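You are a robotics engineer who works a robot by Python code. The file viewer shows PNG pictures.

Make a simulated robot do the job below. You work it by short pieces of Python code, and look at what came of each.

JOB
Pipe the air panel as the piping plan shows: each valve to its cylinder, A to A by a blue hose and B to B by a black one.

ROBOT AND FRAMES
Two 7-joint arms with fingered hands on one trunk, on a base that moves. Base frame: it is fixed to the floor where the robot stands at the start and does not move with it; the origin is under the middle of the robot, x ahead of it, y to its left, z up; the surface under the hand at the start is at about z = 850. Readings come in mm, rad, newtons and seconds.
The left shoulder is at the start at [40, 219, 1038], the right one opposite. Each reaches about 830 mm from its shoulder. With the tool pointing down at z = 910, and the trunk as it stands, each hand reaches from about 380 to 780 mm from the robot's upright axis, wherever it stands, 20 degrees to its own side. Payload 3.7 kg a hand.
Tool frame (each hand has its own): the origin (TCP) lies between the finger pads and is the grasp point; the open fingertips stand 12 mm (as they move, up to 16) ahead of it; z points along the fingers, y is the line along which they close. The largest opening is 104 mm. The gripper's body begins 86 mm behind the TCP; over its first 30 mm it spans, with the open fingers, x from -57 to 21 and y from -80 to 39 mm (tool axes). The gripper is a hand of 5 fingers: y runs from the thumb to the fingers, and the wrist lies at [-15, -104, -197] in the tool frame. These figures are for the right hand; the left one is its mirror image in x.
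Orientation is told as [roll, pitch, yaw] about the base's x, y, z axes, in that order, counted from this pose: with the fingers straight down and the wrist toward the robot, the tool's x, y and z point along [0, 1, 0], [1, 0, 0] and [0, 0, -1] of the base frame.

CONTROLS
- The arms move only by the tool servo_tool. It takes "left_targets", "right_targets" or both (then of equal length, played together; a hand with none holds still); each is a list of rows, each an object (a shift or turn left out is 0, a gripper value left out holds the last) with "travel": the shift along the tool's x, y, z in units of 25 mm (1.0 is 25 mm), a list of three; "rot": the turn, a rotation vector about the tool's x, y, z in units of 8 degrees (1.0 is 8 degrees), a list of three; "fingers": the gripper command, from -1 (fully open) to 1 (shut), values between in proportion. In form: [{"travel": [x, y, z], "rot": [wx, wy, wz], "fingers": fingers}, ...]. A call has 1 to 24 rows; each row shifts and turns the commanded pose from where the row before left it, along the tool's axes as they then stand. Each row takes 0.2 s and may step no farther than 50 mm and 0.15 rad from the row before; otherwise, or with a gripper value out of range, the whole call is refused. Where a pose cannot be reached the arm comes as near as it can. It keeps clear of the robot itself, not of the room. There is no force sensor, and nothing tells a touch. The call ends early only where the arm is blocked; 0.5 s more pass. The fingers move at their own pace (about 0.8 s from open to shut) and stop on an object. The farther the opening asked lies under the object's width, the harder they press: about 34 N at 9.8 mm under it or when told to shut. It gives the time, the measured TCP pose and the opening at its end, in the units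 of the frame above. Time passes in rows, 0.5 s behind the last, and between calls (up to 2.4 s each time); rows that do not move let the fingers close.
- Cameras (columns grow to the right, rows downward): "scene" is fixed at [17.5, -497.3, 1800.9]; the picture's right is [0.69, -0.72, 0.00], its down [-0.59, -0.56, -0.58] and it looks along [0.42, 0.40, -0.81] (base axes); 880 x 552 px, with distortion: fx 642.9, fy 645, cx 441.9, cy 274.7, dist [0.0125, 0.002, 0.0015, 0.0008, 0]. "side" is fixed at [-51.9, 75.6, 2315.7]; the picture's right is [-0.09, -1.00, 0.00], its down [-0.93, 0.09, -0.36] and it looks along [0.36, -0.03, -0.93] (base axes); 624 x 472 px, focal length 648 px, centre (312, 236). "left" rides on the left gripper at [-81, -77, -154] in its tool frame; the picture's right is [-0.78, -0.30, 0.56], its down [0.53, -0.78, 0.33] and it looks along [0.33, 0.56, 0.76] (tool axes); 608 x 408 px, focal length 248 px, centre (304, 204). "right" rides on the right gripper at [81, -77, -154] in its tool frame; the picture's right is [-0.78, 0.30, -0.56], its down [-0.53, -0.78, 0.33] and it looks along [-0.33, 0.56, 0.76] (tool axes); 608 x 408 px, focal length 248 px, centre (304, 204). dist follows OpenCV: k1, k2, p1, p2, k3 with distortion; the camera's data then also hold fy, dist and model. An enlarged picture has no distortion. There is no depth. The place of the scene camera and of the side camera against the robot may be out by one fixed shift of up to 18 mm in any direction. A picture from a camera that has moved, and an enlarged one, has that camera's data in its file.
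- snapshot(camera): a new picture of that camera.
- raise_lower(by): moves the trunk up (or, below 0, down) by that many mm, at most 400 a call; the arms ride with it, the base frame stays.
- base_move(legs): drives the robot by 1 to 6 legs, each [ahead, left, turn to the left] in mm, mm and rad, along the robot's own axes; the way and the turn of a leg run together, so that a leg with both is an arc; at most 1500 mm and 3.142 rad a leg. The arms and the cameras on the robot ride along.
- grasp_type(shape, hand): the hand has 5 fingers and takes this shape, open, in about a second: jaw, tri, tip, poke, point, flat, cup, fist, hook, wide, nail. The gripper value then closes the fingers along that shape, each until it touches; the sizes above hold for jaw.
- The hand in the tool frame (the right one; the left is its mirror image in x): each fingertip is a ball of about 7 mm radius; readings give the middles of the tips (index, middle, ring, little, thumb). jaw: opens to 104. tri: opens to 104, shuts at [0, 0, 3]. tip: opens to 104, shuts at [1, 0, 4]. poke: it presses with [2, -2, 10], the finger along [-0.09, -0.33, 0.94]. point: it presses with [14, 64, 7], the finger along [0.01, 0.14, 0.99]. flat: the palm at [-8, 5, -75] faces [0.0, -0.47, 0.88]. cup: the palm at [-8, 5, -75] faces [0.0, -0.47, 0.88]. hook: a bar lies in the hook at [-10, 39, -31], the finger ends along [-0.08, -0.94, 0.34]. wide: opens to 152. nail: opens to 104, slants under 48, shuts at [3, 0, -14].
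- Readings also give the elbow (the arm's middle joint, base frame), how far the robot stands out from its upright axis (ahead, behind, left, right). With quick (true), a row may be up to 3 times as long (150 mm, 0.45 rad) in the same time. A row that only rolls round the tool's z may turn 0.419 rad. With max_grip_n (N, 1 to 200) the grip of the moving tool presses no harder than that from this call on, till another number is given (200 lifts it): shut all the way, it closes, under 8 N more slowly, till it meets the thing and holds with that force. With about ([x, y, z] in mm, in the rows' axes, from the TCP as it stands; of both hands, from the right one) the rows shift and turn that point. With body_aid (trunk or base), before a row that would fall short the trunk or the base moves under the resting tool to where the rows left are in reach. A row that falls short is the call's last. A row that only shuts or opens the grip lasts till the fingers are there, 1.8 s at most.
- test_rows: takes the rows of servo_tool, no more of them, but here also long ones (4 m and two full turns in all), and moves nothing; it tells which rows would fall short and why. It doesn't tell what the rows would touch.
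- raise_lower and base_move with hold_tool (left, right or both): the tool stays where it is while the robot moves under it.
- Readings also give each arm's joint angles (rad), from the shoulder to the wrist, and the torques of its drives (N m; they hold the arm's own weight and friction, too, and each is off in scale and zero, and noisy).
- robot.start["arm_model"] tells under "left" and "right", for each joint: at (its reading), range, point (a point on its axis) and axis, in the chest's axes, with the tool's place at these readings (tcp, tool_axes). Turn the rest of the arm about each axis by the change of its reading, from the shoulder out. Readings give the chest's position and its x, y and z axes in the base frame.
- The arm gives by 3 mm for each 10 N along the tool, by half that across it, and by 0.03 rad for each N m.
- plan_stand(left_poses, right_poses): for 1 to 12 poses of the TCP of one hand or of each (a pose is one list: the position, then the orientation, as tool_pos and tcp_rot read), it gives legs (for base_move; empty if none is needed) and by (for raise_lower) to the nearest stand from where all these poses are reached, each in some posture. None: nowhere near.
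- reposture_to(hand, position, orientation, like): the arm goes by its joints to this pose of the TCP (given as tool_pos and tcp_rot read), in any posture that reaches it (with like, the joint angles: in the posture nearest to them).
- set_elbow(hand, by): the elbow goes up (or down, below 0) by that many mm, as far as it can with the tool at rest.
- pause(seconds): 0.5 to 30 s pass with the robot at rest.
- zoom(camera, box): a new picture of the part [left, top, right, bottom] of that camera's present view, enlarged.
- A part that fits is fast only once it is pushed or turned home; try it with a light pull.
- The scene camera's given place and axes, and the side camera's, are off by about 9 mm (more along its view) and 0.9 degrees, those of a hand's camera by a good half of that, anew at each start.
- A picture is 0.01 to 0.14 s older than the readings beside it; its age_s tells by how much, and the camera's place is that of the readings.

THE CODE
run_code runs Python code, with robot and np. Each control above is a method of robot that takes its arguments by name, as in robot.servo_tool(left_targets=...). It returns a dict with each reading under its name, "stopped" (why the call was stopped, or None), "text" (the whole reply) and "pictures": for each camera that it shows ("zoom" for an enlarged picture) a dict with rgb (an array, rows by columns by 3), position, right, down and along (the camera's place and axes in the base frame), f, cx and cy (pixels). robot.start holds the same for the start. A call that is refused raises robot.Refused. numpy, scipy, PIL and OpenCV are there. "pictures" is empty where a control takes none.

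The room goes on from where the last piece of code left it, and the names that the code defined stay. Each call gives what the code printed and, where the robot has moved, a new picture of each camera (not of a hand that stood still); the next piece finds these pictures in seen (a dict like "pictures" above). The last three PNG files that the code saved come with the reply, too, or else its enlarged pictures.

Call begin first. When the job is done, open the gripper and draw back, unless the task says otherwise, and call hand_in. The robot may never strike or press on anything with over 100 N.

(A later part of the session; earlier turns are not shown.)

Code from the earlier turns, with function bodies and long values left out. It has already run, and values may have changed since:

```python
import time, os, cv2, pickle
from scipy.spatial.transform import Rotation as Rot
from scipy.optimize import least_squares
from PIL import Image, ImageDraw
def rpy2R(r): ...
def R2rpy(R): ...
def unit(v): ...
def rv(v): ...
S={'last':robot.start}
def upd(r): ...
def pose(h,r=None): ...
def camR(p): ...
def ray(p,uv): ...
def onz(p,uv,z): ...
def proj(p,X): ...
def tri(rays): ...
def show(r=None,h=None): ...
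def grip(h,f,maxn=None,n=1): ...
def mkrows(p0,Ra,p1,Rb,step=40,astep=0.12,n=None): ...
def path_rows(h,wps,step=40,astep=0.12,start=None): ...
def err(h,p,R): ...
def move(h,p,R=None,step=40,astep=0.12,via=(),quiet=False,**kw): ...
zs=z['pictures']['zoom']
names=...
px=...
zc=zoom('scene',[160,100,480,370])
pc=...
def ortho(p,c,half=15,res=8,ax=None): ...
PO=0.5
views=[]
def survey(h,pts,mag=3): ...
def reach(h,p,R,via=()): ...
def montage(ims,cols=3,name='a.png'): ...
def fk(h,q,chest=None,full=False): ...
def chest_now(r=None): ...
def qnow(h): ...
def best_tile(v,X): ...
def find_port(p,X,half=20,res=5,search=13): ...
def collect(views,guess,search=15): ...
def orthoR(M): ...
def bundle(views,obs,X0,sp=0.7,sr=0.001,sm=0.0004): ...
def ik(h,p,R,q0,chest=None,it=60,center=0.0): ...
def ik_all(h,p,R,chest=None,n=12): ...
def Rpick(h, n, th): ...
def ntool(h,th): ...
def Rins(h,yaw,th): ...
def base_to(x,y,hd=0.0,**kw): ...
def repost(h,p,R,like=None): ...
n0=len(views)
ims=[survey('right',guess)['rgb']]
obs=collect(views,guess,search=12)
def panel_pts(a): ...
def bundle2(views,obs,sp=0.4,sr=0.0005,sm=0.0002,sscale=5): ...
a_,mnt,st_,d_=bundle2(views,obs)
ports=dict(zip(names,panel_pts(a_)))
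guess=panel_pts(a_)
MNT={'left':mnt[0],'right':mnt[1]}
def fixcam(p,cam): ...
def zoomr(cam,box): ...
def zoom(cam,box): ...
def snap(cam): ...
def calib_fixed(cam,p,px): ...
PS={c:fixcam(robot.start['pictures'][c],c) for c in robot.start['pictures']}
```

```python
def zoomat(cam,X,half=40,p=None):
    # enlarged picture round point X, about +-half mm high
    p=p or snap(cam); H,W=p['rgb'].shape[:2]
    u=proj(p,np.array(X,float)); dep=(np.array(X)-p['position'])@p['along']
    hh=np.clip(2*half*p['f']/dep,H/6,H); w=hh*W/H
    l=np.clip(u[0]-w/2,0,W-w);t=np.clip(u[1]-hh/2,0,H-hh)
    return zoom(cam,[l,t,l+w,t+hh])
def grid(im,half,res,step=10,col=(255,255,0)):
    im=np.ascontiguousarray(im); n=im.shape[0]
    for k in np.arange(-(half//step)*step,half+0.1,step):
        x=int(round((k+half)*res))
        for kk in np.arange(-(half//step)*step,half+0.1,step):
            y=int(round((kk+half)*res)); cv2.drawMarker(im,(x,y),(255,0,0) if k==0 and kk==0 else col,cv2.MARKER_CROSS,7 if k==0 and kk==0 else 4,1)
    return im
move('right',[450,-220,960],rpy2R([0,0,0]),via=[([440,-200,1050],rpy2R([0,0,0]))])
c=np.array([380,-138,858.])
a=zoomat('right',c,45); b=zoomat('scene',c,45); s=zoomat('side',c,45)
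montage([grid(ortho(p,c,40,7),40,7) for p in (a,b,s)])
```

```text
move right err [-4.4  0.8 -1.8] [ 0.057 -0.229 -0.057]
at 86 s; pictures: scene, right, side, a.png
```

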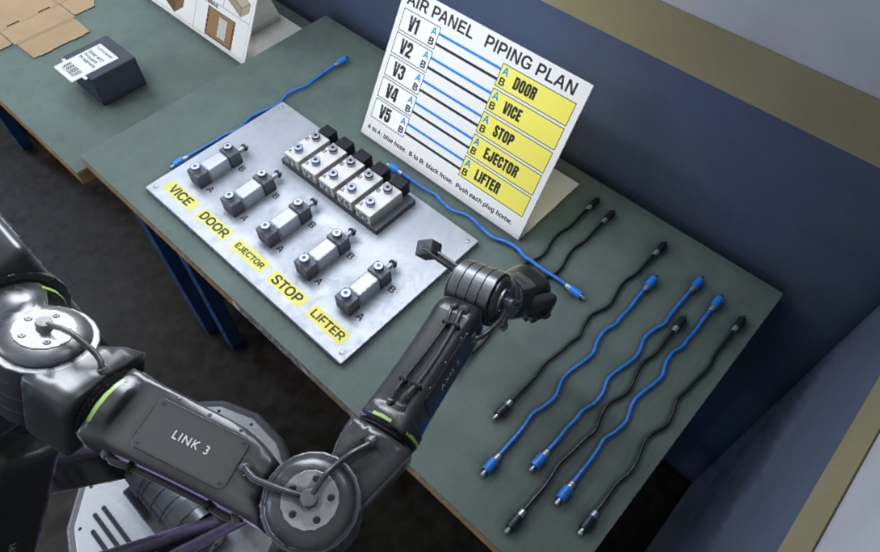

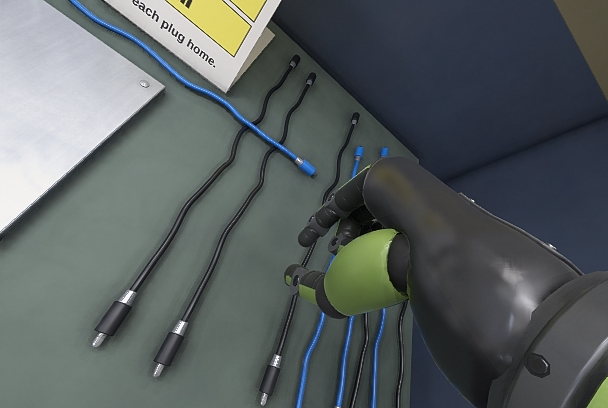

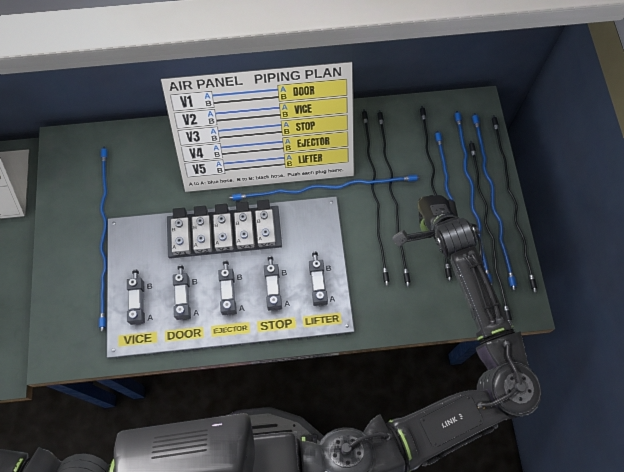

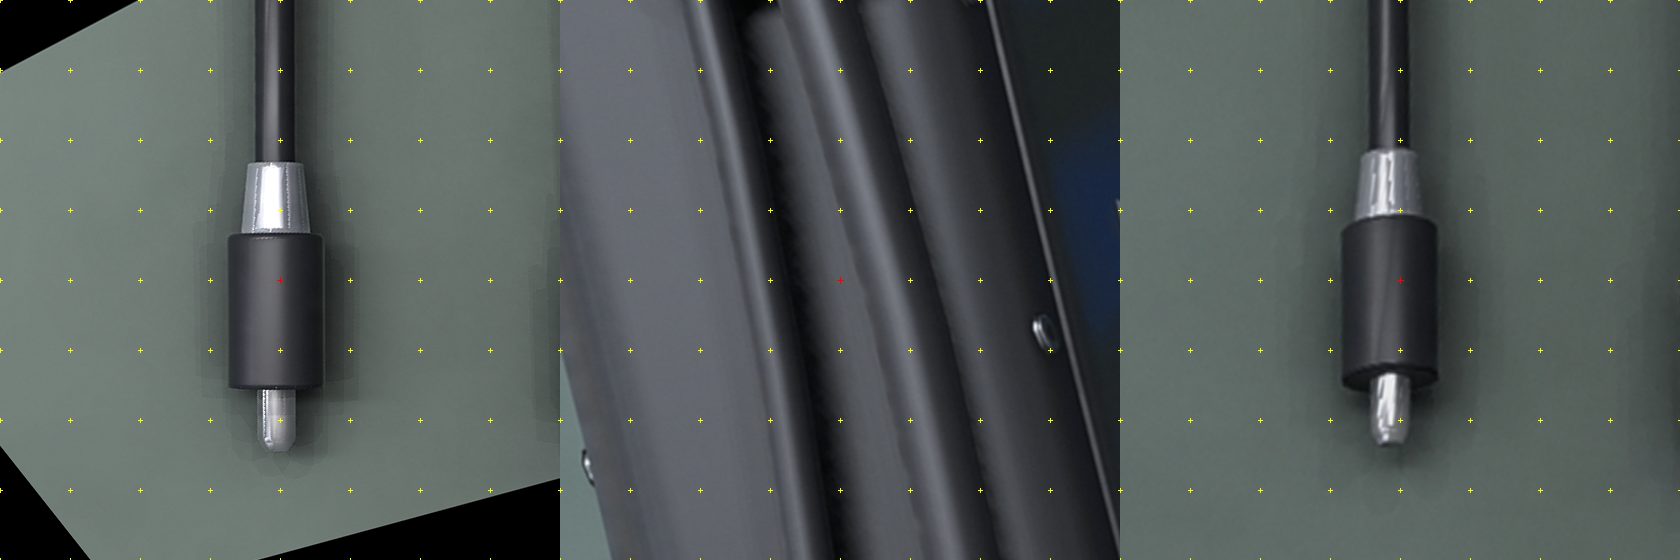

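```python
print('wall floor',onz(PS['scene'],(690,482),0),onz(PS['scene'],(600,552),0),onz(PS['side'],(487,345),0),onz(PS['side'],(520,440),0))
print('wall band',tri([ray(PS['side'],(588,25)),ray(PS['right'],(465,78))]))
print(tri([ray(PS['side'],(620,100)),ray(PS['scene'],(815,500))]))
def ortho2(p,x0,x1,y0,y1,z,res=1.5):
    xs=x1-(np.arange(int((x1-x0)*res))+0.5)/res; ys=y1-(np.arange(int((y1-y0)*res))+0.5)/res
    Yg,Xg=np.meshgrid(ys,xs); Pn=np.stack([Xg,Yg,np.full_like(Xg,z)],-1)
    uv=proj(p,Pn.reshape(-1,3)).reshape(len(xs),len(ys),2).astype(np.float32)
    im=cv2.remap(p['rgb'],uv[...,0]-PO,uv[...,1]-PO,cv2.INTER_CUBIC)
    for x in range(int(np.ceil(x0/50)*50),int(x1)+1,50):
        cv2.putText(im,str(x),(2,int((x1-x)*res)+4),0,0.4,(255,255,0),1)
        for y in range(int(np.ceil(y0/50)*50),int(y1)+1,50):
            cv2.drawMarker(im,(int((y1-y)*res),int((x1-x)*res)),(255,60,0),cv2.MARKER_CROSS,5,1)
    for y in range(int(np.ceil(y0/50)*50),int(y1)+1,50): cv2.putText(im,str(y),(int((y1-y)*res)-14,12),0,0.4,(255,255,0),1)
    return im
Image.fromarray(ortho2(PS['side'],180,900,-560,600,857,1.3)).save('a.png')
for i in range(5):
    r=upd(robot.servo_tool(right_targets=[{'travel':[0,0,0]}])); p=robot.snapshot(camera='right')['pictures']['right']
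    print(r['right_tool_pos'],r['right_tcp_rot'],p['position'],r['right_joint angles'],r['time'])
for i in range(6):
    r=upd(robot.servo_tool(right_targets=[{'travel':[0,0.04,0]}])); p=robot.snapshot(camera='right')['pictures']['right']
    print(r['right_tool_pos'],r['right_tcp_rot'],p['position'],r['right_joint angles'],r['time'])
```

```text
wall floor [ 900.436 -610.579    0.   ] [ 579.711 -536.517    0.   ] [ 349.929 -590.163    0.   ] [  18.063 -641.657    0.   ]
wall band (array([ 822.746, -592.215, 1155.817]), [14.95, 14.95])
(array([ 577.653, -662.055, 1046.382]), [97.23, 97.23])
[454.3, -220.7, 961.9] [-0.001, 0.004, 0.001] [ 376.5 -139.6 1116.8] [1.127, 1.293, -1.093, 1.545, 1.29, -0.991, 0.269] 86.0
[454.3, -220.7, 961.9] [-0.001, 0.004, 0.001] [ 376.6 -139.6 1116.8] [1.127, 1.293, -1.093, 1.545, 1.29, -0.991, 0.269] 86.3
[454.3, -220.7, 961.8] [-0.001, 0.004, 0.001] [ 376.5 -139.6 1116.8] [1.127, 1.293, -1.093, 1.545, 1.29, -0.991, 0.269] 86.6
[454.3, -220.7, 961.8] [-0.001, 0.004, 0.001] [ 376.5 -139.6 1116.7] [1.127, 1.293, -1.093, 1.545, 1.29, -0.991, 0.269] 86.9
[454.3, -220.7, 961.8] [-0.001, 0.004, 0.001] [ 376.5 -139.6 1116.7] [1.127, 1.293, -1.093, 1.545, 1.29, -0.991, 0.269] 87.2
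[455.3, -221.0, 961.6] [-0.001, 0.004, 0.001] [ 378.2 -138.7 1115.4] [1.127, 1.292, -1.093, 1.545, 1.288, -0.991, 0.271] 87.8
[454.8, -221.2, 961.6] [-0.001, 0.004, 0.001] [ 378.5 -140.  1116.2] [1.127, 1.292, -1.093, 1.541, 1.29, -0.991, 0.267] 88.3
[455.1, -220.7, 961.4] [-0.001, 0.004, 0.001] [ 378.9 -139.5 1115.9] [1.127, 1.29, -1.093, 1.541, 1.288, -0.991, 0.269] 88.9
[455.7, -221.0, 960.6] [-0.001, 0.004, 0.001] [ 379.5 -139.2 1114.7] [1.127, 1.286, -1.093, 1.536, 1.288, -0.991, 0.265] 89.3
[456.1, -220.5, 960.6] [-0.001, 0.004, 0.001] [ 379.9 -138.7 1114.6] [1.127, 1.285, -1.093, 1.536, 1.286, -0.991, 0.267] 89.7
[457.0, -219.9, 959.8] [-0.001, 0.004, 0.001] [ 380.9 -139.  1114.9] [1.127, 1.281, -1.093, 1.531, 1.286, -0.993, 0.265] 90.1
at 90 s; pictures: scene, right, side, a.png
```

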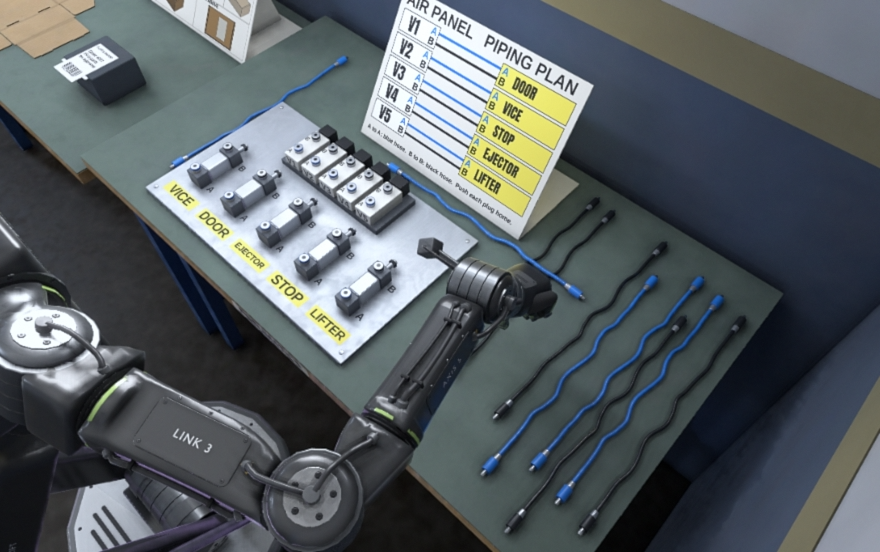

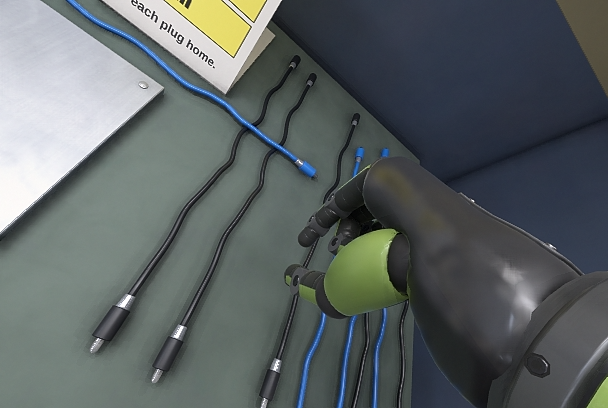

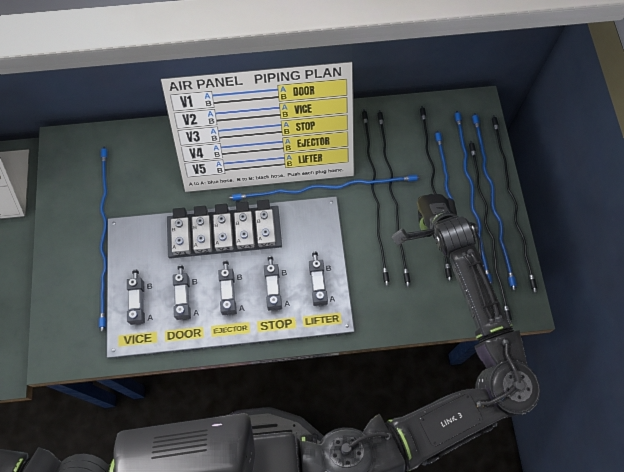

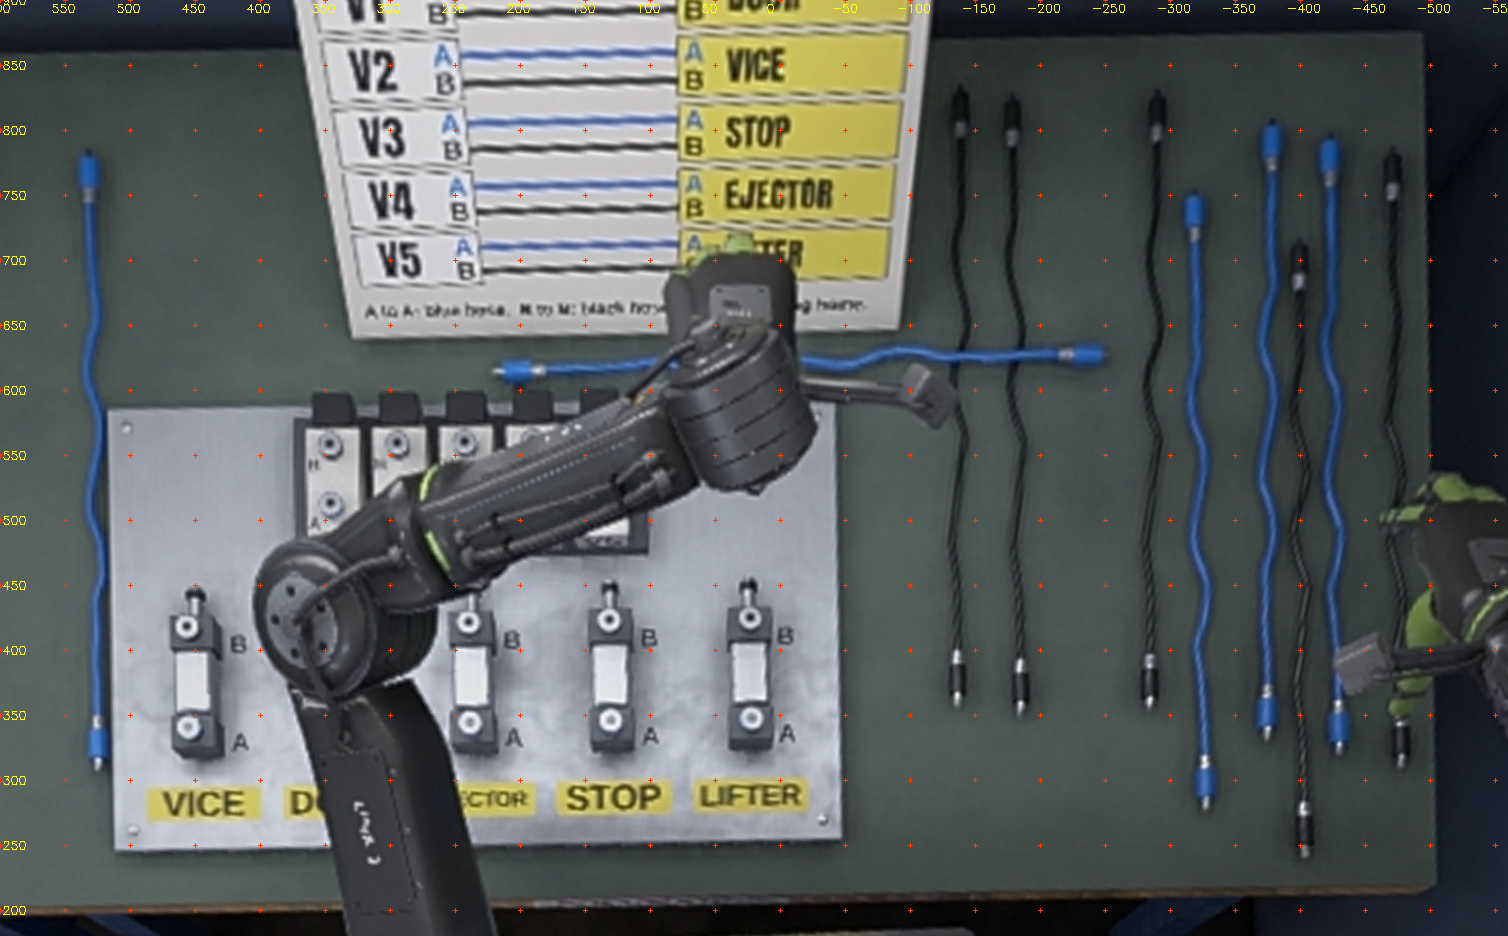

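```python
from scipy.ndimage import map_coordinates
from scipy.optimize import minimize
RB,RN,LB,LN=6.9,2.75,22.0,9.0
def basis(n):
    n=unit(n); a=np.cross(n,[0,0,1.]) if abs(n[2])<0.8 else np.cross(n,[1.,0,0]); a=unit(a); return n,a,np.cross(n,a)
def contour(c,n,o,nose=True):
    # c: middle of the plug's body, n: nose direction, o: camera place. points, tangents, weights
    v=o-c; va=v@n; e2=v-va*n; dist=np.linalg.norm(e2); e2=e2/dist; e1=np.cross(n,e2); cot=va/dist
    Pn=[];T=[];W=[]
    def line(s0,s1,r0,r1,k,w):
        t=np.linspace(0,1,k)[:,None]; s=s0+(s1-s0)*t; r=r0+(r1-r0)*t
        for sg in(1,-1):
            Pn.append(c+s*n+r*(sg*e1+e2*r/dist)); T.append(np.tile((s1-s0)*n+sg*(r1-r0)*e1,(k,1))); W.append(np.full(k,w))
    def arc(s,r,a0,a1,k,w):
        a=np.linspace(a0,a1,k)[:,None]
        Pn.append(c+s*n+r*(np.sin(a)*e1+np.cos(a)*e2)); T.append(np.cos(a)*e1-np.sin(a)*e2); W.append(np.full(k,w))
    h=LB/2
    line(-h+1,h-1,RB,RB,12,1.)
    hid=max(0,-cot)*6.3
    if nose:
        if hid<6: line(h+0.5+hid,h+6.8,RN,RN,6,1.)
        if hid<8:
            if cot>0: arc(h+LN,1.8,np.pi-1.2,np.pi+1.2,3,1.)
            else: arc(h+LN,1.8,-1.2,1.2,3,1.)
    hid=max(0,cot)*5
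    if hid<8: line(-h-0.5-hid,-h-9.5,5-hid/10,4.05,7,1.)
    arc(h,RB-0.2,-1.3,1.3,9,1. if cot<0.1 else 0.4); arc(-h,RB-0.2,-1.3,1.3,9,1. if cot>-0.1 else 0.4)
    if cot>0.1: arc(h,RB-0.2,np.pi-1.4,np.pi-0.5,3,1.);arc(h,RB-0.2,np.pi+0.5,np.pi+1.4,3,1.); 
    if cot>0.1 and nose: arc(h,RN,-1.2,1.2,4,1.)
    if cot<-0.1: arc(-h,5,-1.3,1.3,6,1.)
    if cot<3: arc(-h-10,4,-1.2,1.2,5,1. if cot>-0.1 else 0.5)
    return np.vstack(Pn),np.vstack(T),np.concatenate(W)
def gradmaps(p,sig):
    g=np.sqrt(p['rgb'].astype(np.float32)/255); g=cv2.GaussianBlur(g,(0,0),sig)
    gx=cv2.Sobel(g,cv2.CV_32F,1,0)/8*sig*2.5; gy=cv2.Sobel(g,cv2.CV_32F,0,1)/8*sig*2.5
    return (gx*gx).mean(2),(gx*gy).mean(2),(gy*gy).mean(2)
def escore(p,G,c,n,nose=True,cap=0.12):
    X,T,W=contour(c,n,p['position'],nose); k=len(X)
    uu=proj(p,np.vstack([X,X+0.02*T])); u=uu[:k]; t=uu[k:]-u; t/=np.linalg.norm(t,axis=1)[:,None]+1e-12
    co=[u[:,1]-PO,u[:,0]-PO]; xx,xy,yy=[map_coordinates(g,co,order=1) for g in G]
    nn=np.sqrt(np.maximum(0,xx*t[:,1]**2-2*xy*t[:,0]*t[:,1]+yy*t[:,0]**2)); tt=np.sqrt(np.maximum(0,xx*t[:,0]**2+2*xy*t[:,0]*t[:,1]+yy*t[:,1]**2))
    v=np.maximum(nn-1.0*tt,0)
    return (W*v/(v+cap)).sum()/W.sum()
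def fit_plug(ps,c0,n0,lying=False,sp=4,sa=8,N=400,nose=True,prior=None,seed=0):
    c0=np.array(c0,float); n0,a,b=basis(n0)
    def un(x):
        if lying: return c0+[x[0],x[1],0], unit(n0+a*np.tan(np.radians(x[2]*3)))
        return c0+x[:3], unit(n0+a*np.tan(np.radians(x[3]*3))+b*np.tan(np.radians(x[4]*3)))
    sd=np.array([sp,sp,sa/3] if lying else [sp]*3+[sa/3]*2); rng=np.random.default_rng(seed)
    sc=[p['f']/((c0-p['position'])@p['along']) for p in ps]
    def mk(mm):
        Gs=[gradmaps(p,max(0.9,mm*s)) for p,s in zip(ps,sc)]
        def f(x):
            c,n=un(x); return -np.mean([escore(p,G,c,n,nose) for p,G in zip(ps,Gs)])+0.003*((x/sd)**2).sum()+(prior(c,n) if prior else 0)
        return f
    f=mk(0.8); xs=np.vstack([np.zeros(len(sd)),rng.normal(size=(N,len(sd)))*sd]); xs=xs[np.argsort([f(x) for x in xs])[:5]]
    def nm(f,x,s,it): return minimize(f,x,method='Nelder-Mead',options=dict(initial_simplex=np.vstack([x,x+s*np.eye(len(x))]),maxfev=it,xatol=0.02,fatol=1e-4))
    rs=[nm(f,x,1.2,50*len(sd)) for x in xs]; f=mk(0.3)
    rs=sorted([nm(f,r.x,0.4,50*len(sd)) for r in sorted(rs,key=lambda r:r.fun)[:3]],key=lambda r:r.fun)
    c,n=un(rs[0].x); return c,n,-rs[0].fun
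def overlay(p,c=None,n=None,marks=(),col=(255,40,40)):
    im=p['rgb'].copy()
    if c is not None:
        X,T,W=contour(np.array(c,float),unit(n),p['position'])
        for u in proj(p,X): cv2.circle(im,(int((u[0]-PO)*16),int((u[1]-PO)*16)),18,col,-1,cv2.LINE_AA,4)
    for m in marks:
        u=proj(p,np.array(m,float)); cv2.drawMarker(im,(int(u[0]),int(u[1])),(0,255,0),cv2.MARKER_CROSS,9,1)
    return im
t0=time.time()
c0=[628,-238,857]; ps=[zoomat(c,c0,35) for c in('right','scene','side')]
for p in ps: print(fit_plug([p],c0,[0,-1,0],lying=True))
c,n,s=fit_plug(ps,c0,[0,-1,0]); print(c,n,s,time.time()-t0)
montage([overlay(p,c,n) for p in ps])
```

```text
(array([ 626.12 , -236.268,  857.   ]), array([-0.04 , -0.999,  0.   ]), np.float64(0.4302454256680648))
(array([ 627.121, -235.846,  857.   ]), array([-0.018, -1.   ,  0.   ]), np.float64(0.3895182874055501))
(array([ 627.172, -236.214,  857.   ]), array([-0.007, -1.   ,  0.   ]), np.float64(0.3700175383319069))
[ 627.248 -235.86   856.268] [ 0.015 -0.998 -0.063] 0.3625457790552385 16.800890922546387
at 90 s; pictures: none, as the robot has not moved
```

View /workdir/runs/start0/a.png

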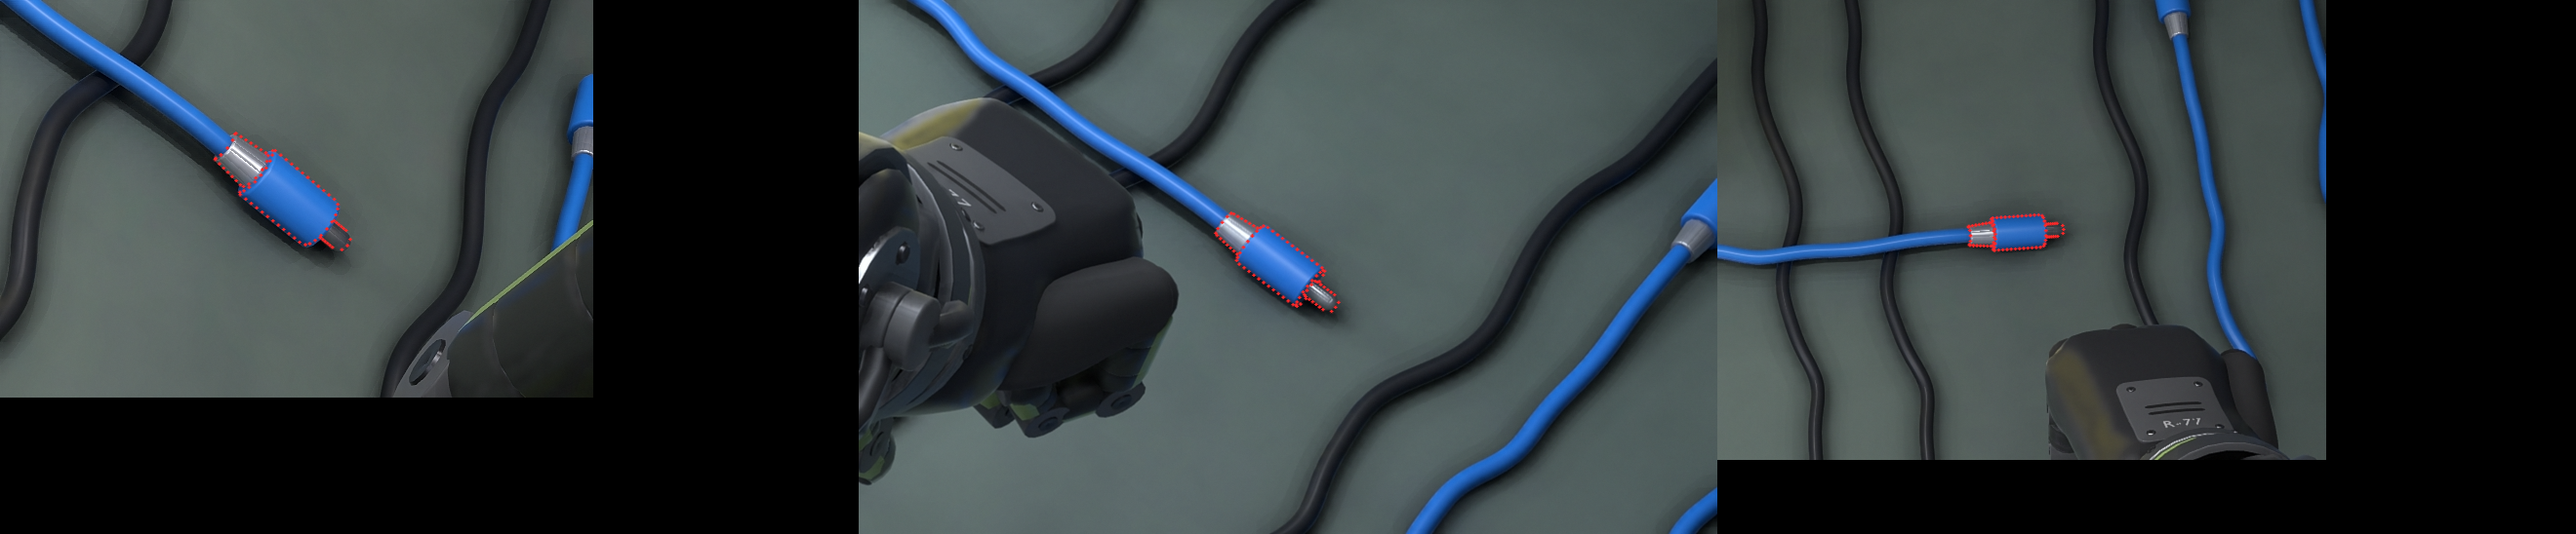

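```python
def crop(im,p,X,half=200):
    u=proj(p,np.array(X,float)); H,W=im.shape[:2]; l=int(np.clip(u[0]-half,0,W-2*half));t=int(np.clip(u[1]-half,0,H-2*half)); return im[t:t+2*half,l:l+2*half]
def showfit(ps,c,n,marks=(),name='a.png',extra=()):
    montage([crop(overlay(p,c,n,marks),p,c) for p in ps]+list(extra),4,name)
QN={'right':np.array([1.2,0.9,-1.1,1.7,1.2,-1.2,0.8]),'left':np.array([1.2,0.9,-1.1,1.7,1.2,-1.2,0.8])}
def chest_at(x,y,hd=0,z=None): return np.array([x,y,z or S['last']['chest position'][2]]),rv([0,0,hd])
def stands(h,p,R,xs,ys,hds=(0,),zs=(None,),top=6):
    out=[]
    for x in xs:
      for y in ys:
        for hd in hds:
          for z in zs:
            q,e,m,el=ik(h,p,R,QN[h],chest_at(x,y,hd,z),it=40,center=0.4)
            if e<2: out.append((round(m,2),x,y,hd,z,q,el))
    out.sort(key=lambda o:-o[0])
    for o in out[:top]: print(o)
    return out
RB=6.7
plug=(np.array([627.0,-236.1,857]),unit([-0.02,-1,0]))
t0=time.time()
o=stands('right',plug[0],Rpick('right',plug[1],45),[-40,0,30],[-40,50,150,250],zs=(1100,1187),top=12); print(time.time()-t0)
o=stands('right',ports['V1A']+[0,0,15],Rins('right',-20,45),[-150,-80,0],[150,250,350,450],top=8)
```

```text
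(0.92, 0, 250, 0, 1187, array([ 0.883,  0.719, -0.918,  1.133,  0.128, -1.091,  0.29 ]), array([ 239.605, -164.725, 1039.671]))
(0.86, -40, 250, 0, 1100, array([ 1.108,  0.673, -0.955,  1.024,  0.243, -1.149,  0.136]), array([ 235.678, -152.531,  996.53 ]))
(0.85, 30, 250, 0, 1187, array([ 0.821,  0.814, -0.929,  1.304,  0.141, -1.153,  0.348]), array([ 245.396, -187.318, 1040.734]))
(0.82, -40, 150, 0, 1187, array([ 0.98 ,  0.466, -0.972,  0.979,  0.033, -1.187,  0.343]), array([ 247.322, -195.345, 1035.76 ]))
(0.81, -40, 250, 0, 1187, array([ 0.985,  0.575, -0.905,  0.845,  0.105, -0.974,  0.217]), array([ 235.157, -127.015, 1046.734]))
(0.76, 0, 250, 0, 1100, array([ 1.046,  0.816, -0.99 ,  1.279,  0.282, -1.242,  0.222]), array([ 243.549, -187.156,  995.875]))
(0.71, 30, 250, 0, 1100, array([ 1.008,  0.913, -1.011,  1.44 ,  0.305, -1.293,  0.284]), array([ 250.43 , -208.215,  999.702]))
(0.7, 0, 150, 0, 1187, array([ 0.899,  0.588, -0.985,  1.241,  0.049, -1.306,  0.395]), array([ 260.111, -229.689, 1026.86 ]))
(0.67, -40, 50, 0, 1187, array([ 1.012,  0.29 , -1.045,  0.961, -0.018, -1.333,  0.437]), array([ 266.728, -241.85 , 1033.075]))
(0.66, -40, 150, 0, 1100, array([ 1.131,  0.556, -1.048,  1.139,  0.192, -1.347,  0.282]), array([ 255.646, -220.391,  991.717]))
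(0.63, 30, 150, 0, 1187, array([ 0.847,  0.668, -0.996,  1.404,  0.058, -1.377,  0.438]), array([ 270.984, -250.895, 1024.556]))
(0.56, 0, 150, 0, 1100, array([ 1.094,  0.682, -1.096,  1.38 ,  0.232, -1.449,  0.361]), array([ 272.464, -253.649,  991.42 ]))
1.3890535831451416
(0.93, -150, 450, 0, None, array([ 0.768,  0.53 , -0.718,  1.515,  0.657, -0.869,  1.264]), array([ 95.093,  83.264, 995.891]))
(0.73, -80, 350, 0, None, array([ 0.63 ,  0.354, -0.727,  1.778,  0.316, -1.097,  1.48 ]), array([149.605,  34.62 , 951.66 ]))
(0.7, -150, 350, 0, None, array([ 0.805,  0.302, -0.781,  1.463,  0.426, -0.948,  1.412]), array([120.59 ,  51.307, 984.321]))
(0.68, -80, 450, 0, None, array([ 0.58 ,  0.616, -0.634,  1.83 ,  0.554, -0.974,  1.379]), array([118.557,  58.623, 973.56 ]))
(0.52, -80, 250, 0, None, array([ 0.709,  0.116, -0.856,  1.62 ,  0.138, -1.14 ,  1.597]), array([175.62 ,  10.59 , 954.791]))
(0.52, 0, 250, 0, None, array([ 0.511,  0.116, -0.847,  1.916, -0.009, -1.306,  1.593]), array([205.89 ,  10.533, 916.847]))
(0.48, -150, 250, 0, None, array([ 0.88 ,  0.074, -0.884,  1.296,  0.263, -0.961,  1.556]), array([142.178,  24.238, 994.232]))
(0.43, 0, 350, 0, None, array([ 0.433,  0.38 , -0.691,  2.081,  0.195, -1.239,  1.517]), array([179.091,  26.305, 921.711]))
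at 90 s; pictures: none, as the robot has not moved
```

```python
PINCH={'right':np.array([0,-0.8,3.4]),'left':np.array([0,-0.8,3.4])}
def goto(h,p,R,tol=0.8,it=3,**kw):
    move(h,p,R,quiet=True,**kw)
    for i in range(it):
        if S['last']['stopped']: break
        e,w=err(h,p,R)
        if np.linalg.norm(e)<tol and np.linalg.norm(w)<0.6: break
        if np.linalg.norm(e)>15: break
        move(h,p,R,quiet=True)
    print('goto',h,'err',*err(h,p,R))
def fcmd(w): return 1-2*w/103.
move('right',[470,-200,1030],rpy2R([0,0,0]))
base_to(-10,250)
grip('right',fcmd(32))
Rp=Rpick('right',plug[1],45); pp=plug[0]-1.5*plug[1]-Rp@PINCH['right']
print(reach('right',pp+[0,0,35],Rp,via=[(pp+[-30,0,130],Rp)]))
goto('right',pp+[0,0,35],Rp,via=[(pp+[-30,0,130],Rp)])
show(h='right'); print(S['last']['right_fingertips'])
ps=[zoomat(c,plug[0],35) for c in('right','scene','side')]
c,n,s=fit_plug(ps[:1],*plug,lying=True,sp=2,N=100); print(c,n,s)
showfit(ps,c,n)
```

```text
move right err [-1.6 -0.3 -2.1] [ 0.057 -0.229 -0.057]
base [-8.3, 254.6, 0.0]
(True, 'every row is in reach\nright fingertips at the last pose, as now bent (base frame): [[651.0, -235.0, 890.0], [625.0, -205.0, 932.0], [621.0, -210.0, 949.0], [620.0, -213.0, 962.0], [604.0, -233.0, 890.0]]')
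goto right err [0.178 0.687 0.104] [-0.485 -0.161  0.23 ]
right pos [627.7, -232.9, 894.3] rot [-0.777, 0.003, -0.024] w 31.4 q [1.141, 0.803, -1.311, 1.162, 0.349, -1.101, 0.422] elb [248.2, -178.2, 1101.9]
t 98.7 base [-8.5, 254.6, 0.0] trunk [-429.0, 43.0] chest [-7.0, 254.1, 1194.1]
[[0.3, 23.7, 4.6], [-9.3, -2.9, -47.1], [-24.2, -6.8, -54.8], [-36.9, -8.0, -61.8], [-0.1, -24.2, 3.6]]
[ 626.213 -236.344  857.   ] [-0.022 -1.     0.   ] 0.4287393854420881
at 99 s; pictures: scene, right, left, side, a.png
```

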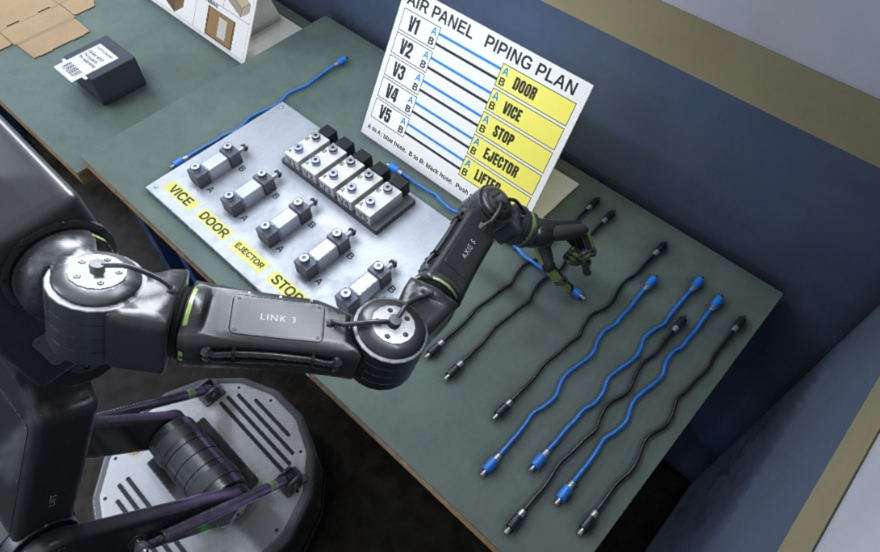

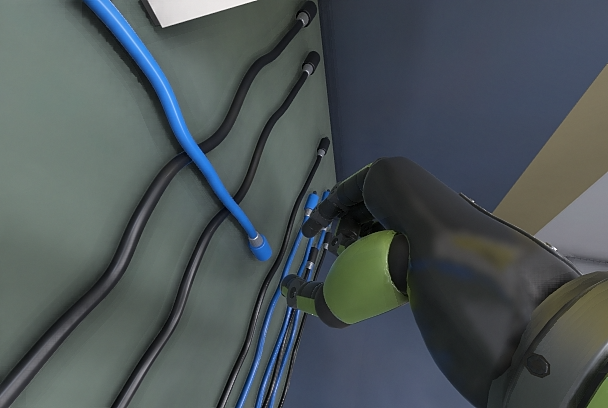

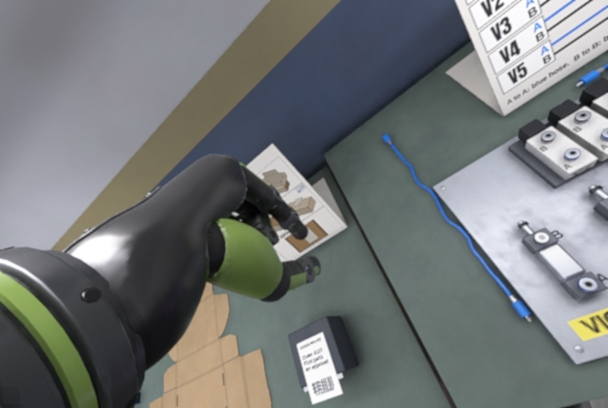

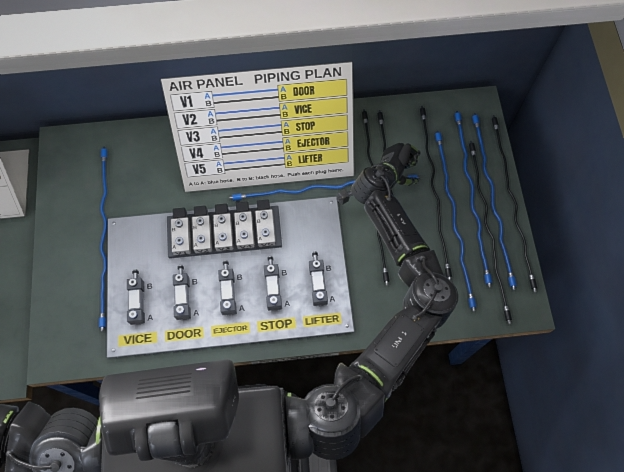

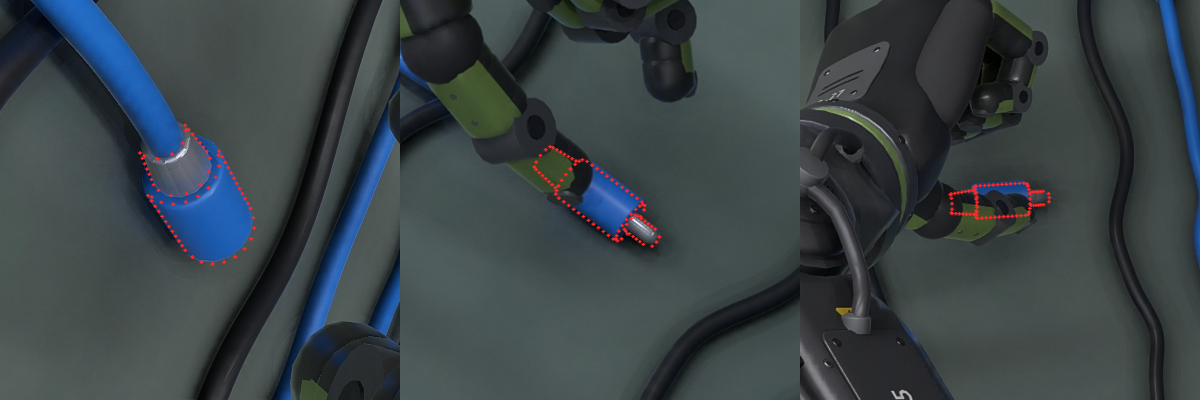

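```python
plug=(np.array([626.6,-236.2,857]),unit([-0.02,-1,0]))
pp=plug[0]-1.5*plug[1]-Rp@PINCH['right']
goto('right',pp+[0,0,8],Rp,step=15)
print(S['last']['right_joint torques'],S['last']['right_fingertips'])
goto('right',pp+[0,0,0.8],Rp,step=5,it=1)
print(S['last']['right_joint torques'],S['last']['right_fingertips'])
def tips(h):
    p,R=pose(h); return np.array(S['last'][h+'_fingertips'])@R.T+p
print(tips('right'))
ps=[zoomat(c,plug[0],35) for c in('right','scene','side')]
showfit(ps,*plug,marks=tips('right')[[0,4]])
```

```text
goto right err [-0.522  0.387  2.504] [-0.253 -0.053 -0.229]
[13.64, 3.34, 5.55, 0.57, -1.0, -0.05, 0.16] [[0.3, 23.7, 4.6], [-9.3, -2.9, -47.1], [-24.2, -6.8, -54.8], [-36.9, -8.0, -61.8], [-0.1, -24.2, 3.6]]
goto right err [ 0.778 -0.213 -0.496] [ 0.545 -0.242  0.286]
[13.91, 3.51, 5.71, 0.8, -0.98, -0.06, 0.15] [[0.3, 23.7, 4.6], [-9.3, -2.9, -47.1], [-24.2, -6.8, -54.8], [-36.9, -8.0, -61.8], [-0.1, -24.2, 3.6]]
[[ 650.302 -235.765  857.17 ]
 [ 624.637 -204.93   900.334]
 [ 620.679 -209.77   916.378]
 [ 619.438 -213.636  930.351]
 [ 602.432 -234.134  858.347]]
at 103 s; pictures: scene, right, side, a.png
```

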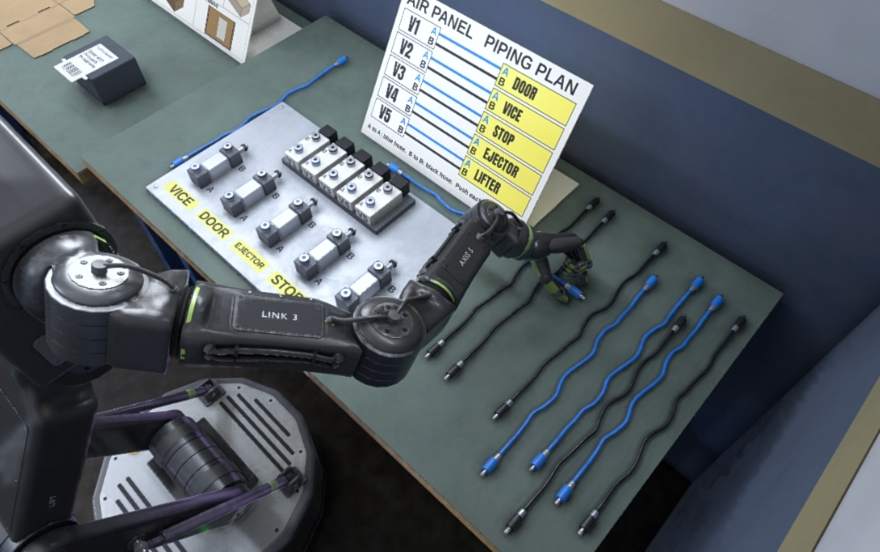

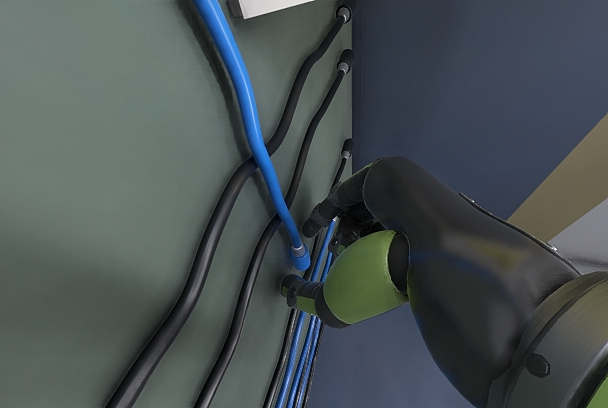

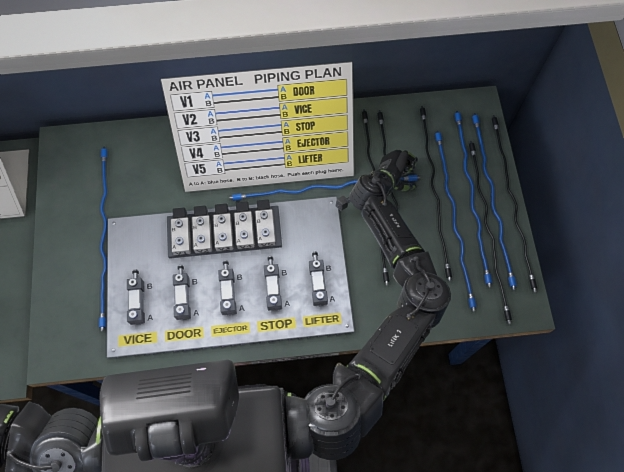

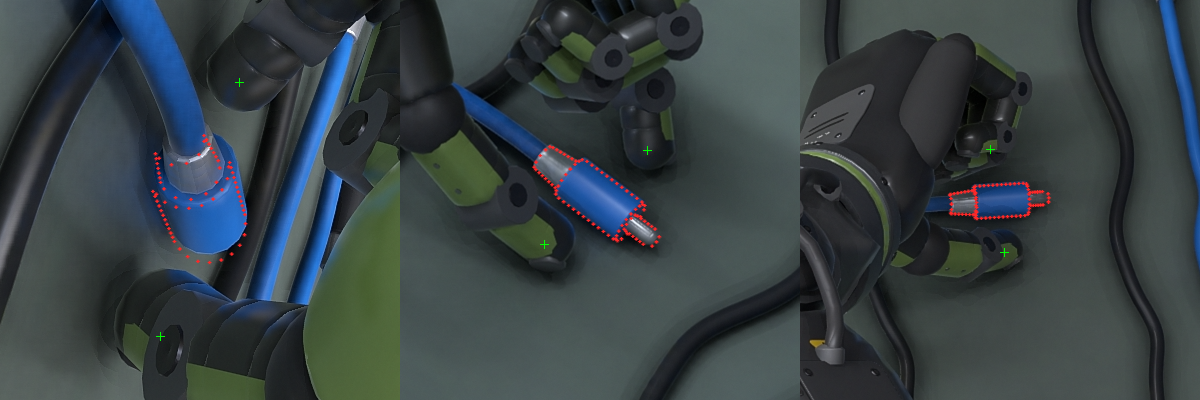

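```python
def gs(h): r=S['last']; print('w',r[h+'_grip_width'],'tips',r[h+'_fingertips'][0],r[h+'_fingertips'][4],'pos',r[h+'_tool_pos'])
grip('right',1,maxn=6); gs('right')
p1=zoomat('right',plug[0],25)
grip('right',1,maxn=25); gs('right')
p2=zoomat('right',plug[0],25)
move('right',pp+[0,0,30],Rp,step=8); gs('right')
ps=[zoomat(c,plug[0]+[0,0,30],25) for c in('right','scene','side')]
c,n,s=fit_plug(ps,plug[0]+[0,0,30],plug[1],sp=2,N=200); p,R=pose('right'); print(c,n,s,'tool',R.T@(c-p),R.T@n)
showfit(ps,c,n,extra=[crop(p1['rgb'],p1,plug[0]),crop(p2['rgb'],p2,plug[0])])
```

```text
w 17.0 tips [-0.4, 15.6, 4.0] [0.2, -15.3, 3.7] pos [626.7, -232.3, 860.9]
w 6.9 tips [2.4, 9.8, 3.3] [0.1, -10.9, 3.6] pos [627.6, -233.3, 862.6]
move right err [-1.322 -2.313  0.204] [-0.143 -0.284 -0.171]
w 8.3 tips [2.4, 9.8, 3.3] [0.2, -11.9, 3.3] pos [628.8, -230.0, 889.2]
[ 628.475 -233.776  884.991] [-0.017 -0.999 -0.035] 0.22378289498725734 tool [ 0.29  -0.24   5.651] [-0.683  0.     0.73 ]
at 106 s; pictures: scene, right, side, a.png
```

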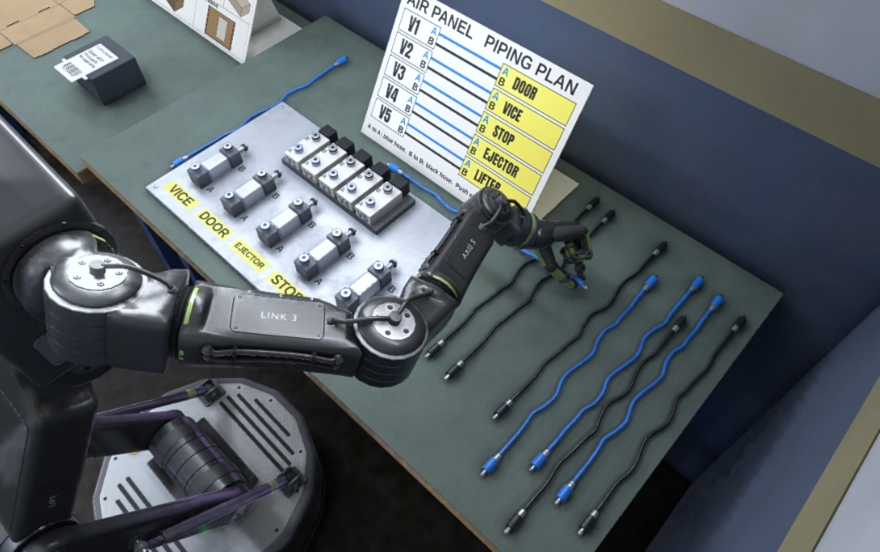

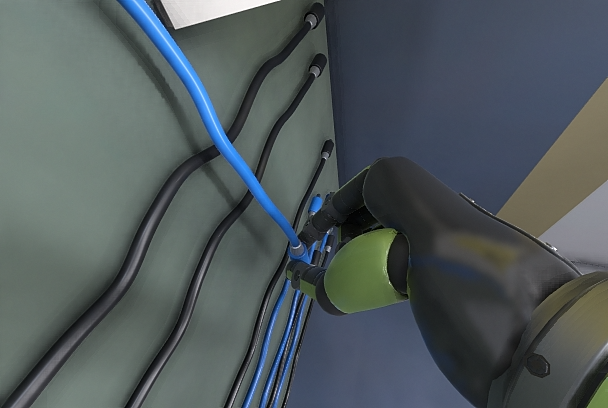

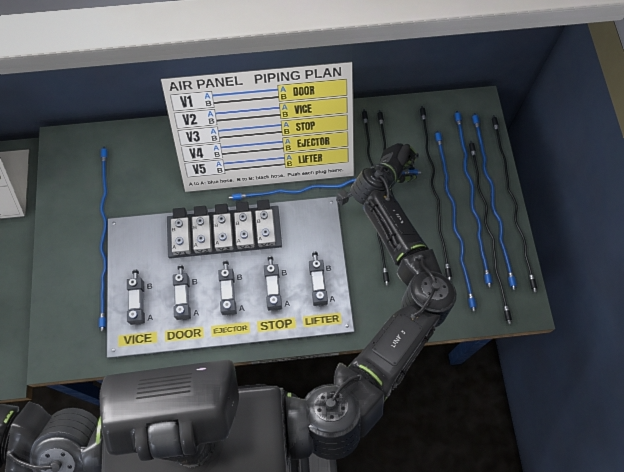

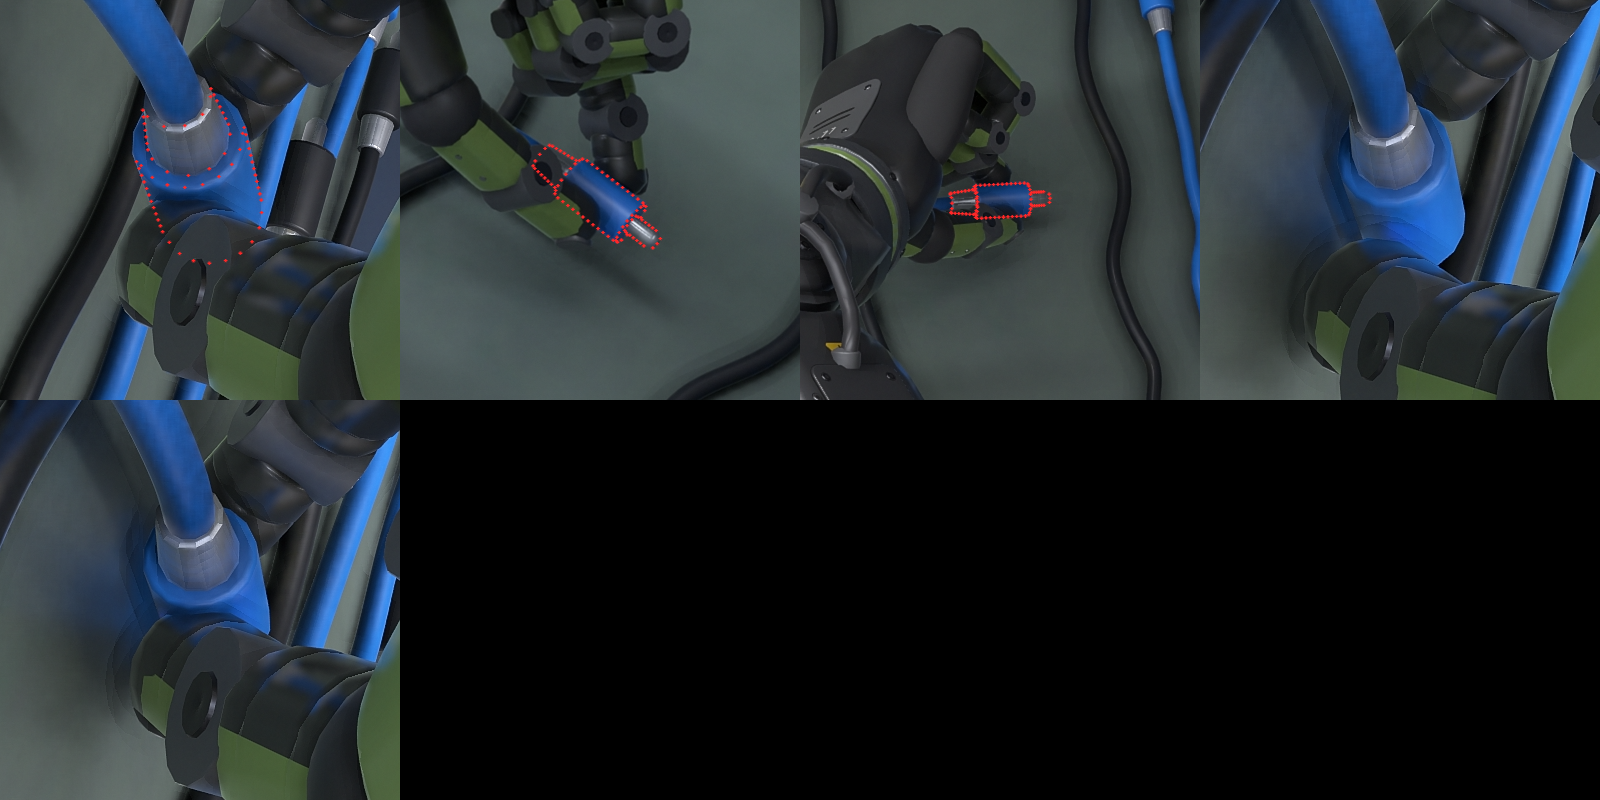

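```python
wps=[(pp+[0,0,100],Rp),([520,-230,1080],rpy2R([0,0,0])),([470,-200,1230],rpy2R([0.6,0,0]))]
print(reach('right',*wps[-1],via=wps[:-1]))
move('right',*wps[1],via=wps[:1],step=25); gs('right')
i1=snap('scene')['rgb']
move('right',*wps[2],step=25); gs('right'); show(h='right')
montage([i1])
```

```text
(True, 'every row is in reach\nright fingertips at the last pose, as now bent (base frame): [[476.0, -198.0, 1226.0], [464.0, -241.0, 1272.0], [462.0, -259.0, 1269.0], [460.0, -272.0, 1266.0], [454.0, -200.0, 1226.0]]')
move right err [1.6 2.8 1.3] [0.058 0.172 0.229]
w 8.5 tips [2.4, 9.8, 3.3] [1.8, -12.4, 1.9] pos [518.4, -232.8, 1078.7]
move right err [ 1.5 -0.5  1.8] [-0.115 -0.172  0.229]
w 9.0 tips [2.4, 9.8, 3.3] [-1.3, -12.6, 2.6] pos [468.5, -199.5, 1228.2]
right pos [468.5, -199.5, 1228.2] rot [0.602, 0.003, -0.004] w 9.0 q [1.492, 1.267, -0.74, 1.227, 1.815, -1.593, 0.257] elb [139.5, -264.9, 1201.6]
t 111.0 base [-8.5, 254.6, 0.0] trunk [-429.0, 43.0] chest [-7.7, 252.9, 1194.7]
at 111 s; pictures: scene, right, side, a.png
```

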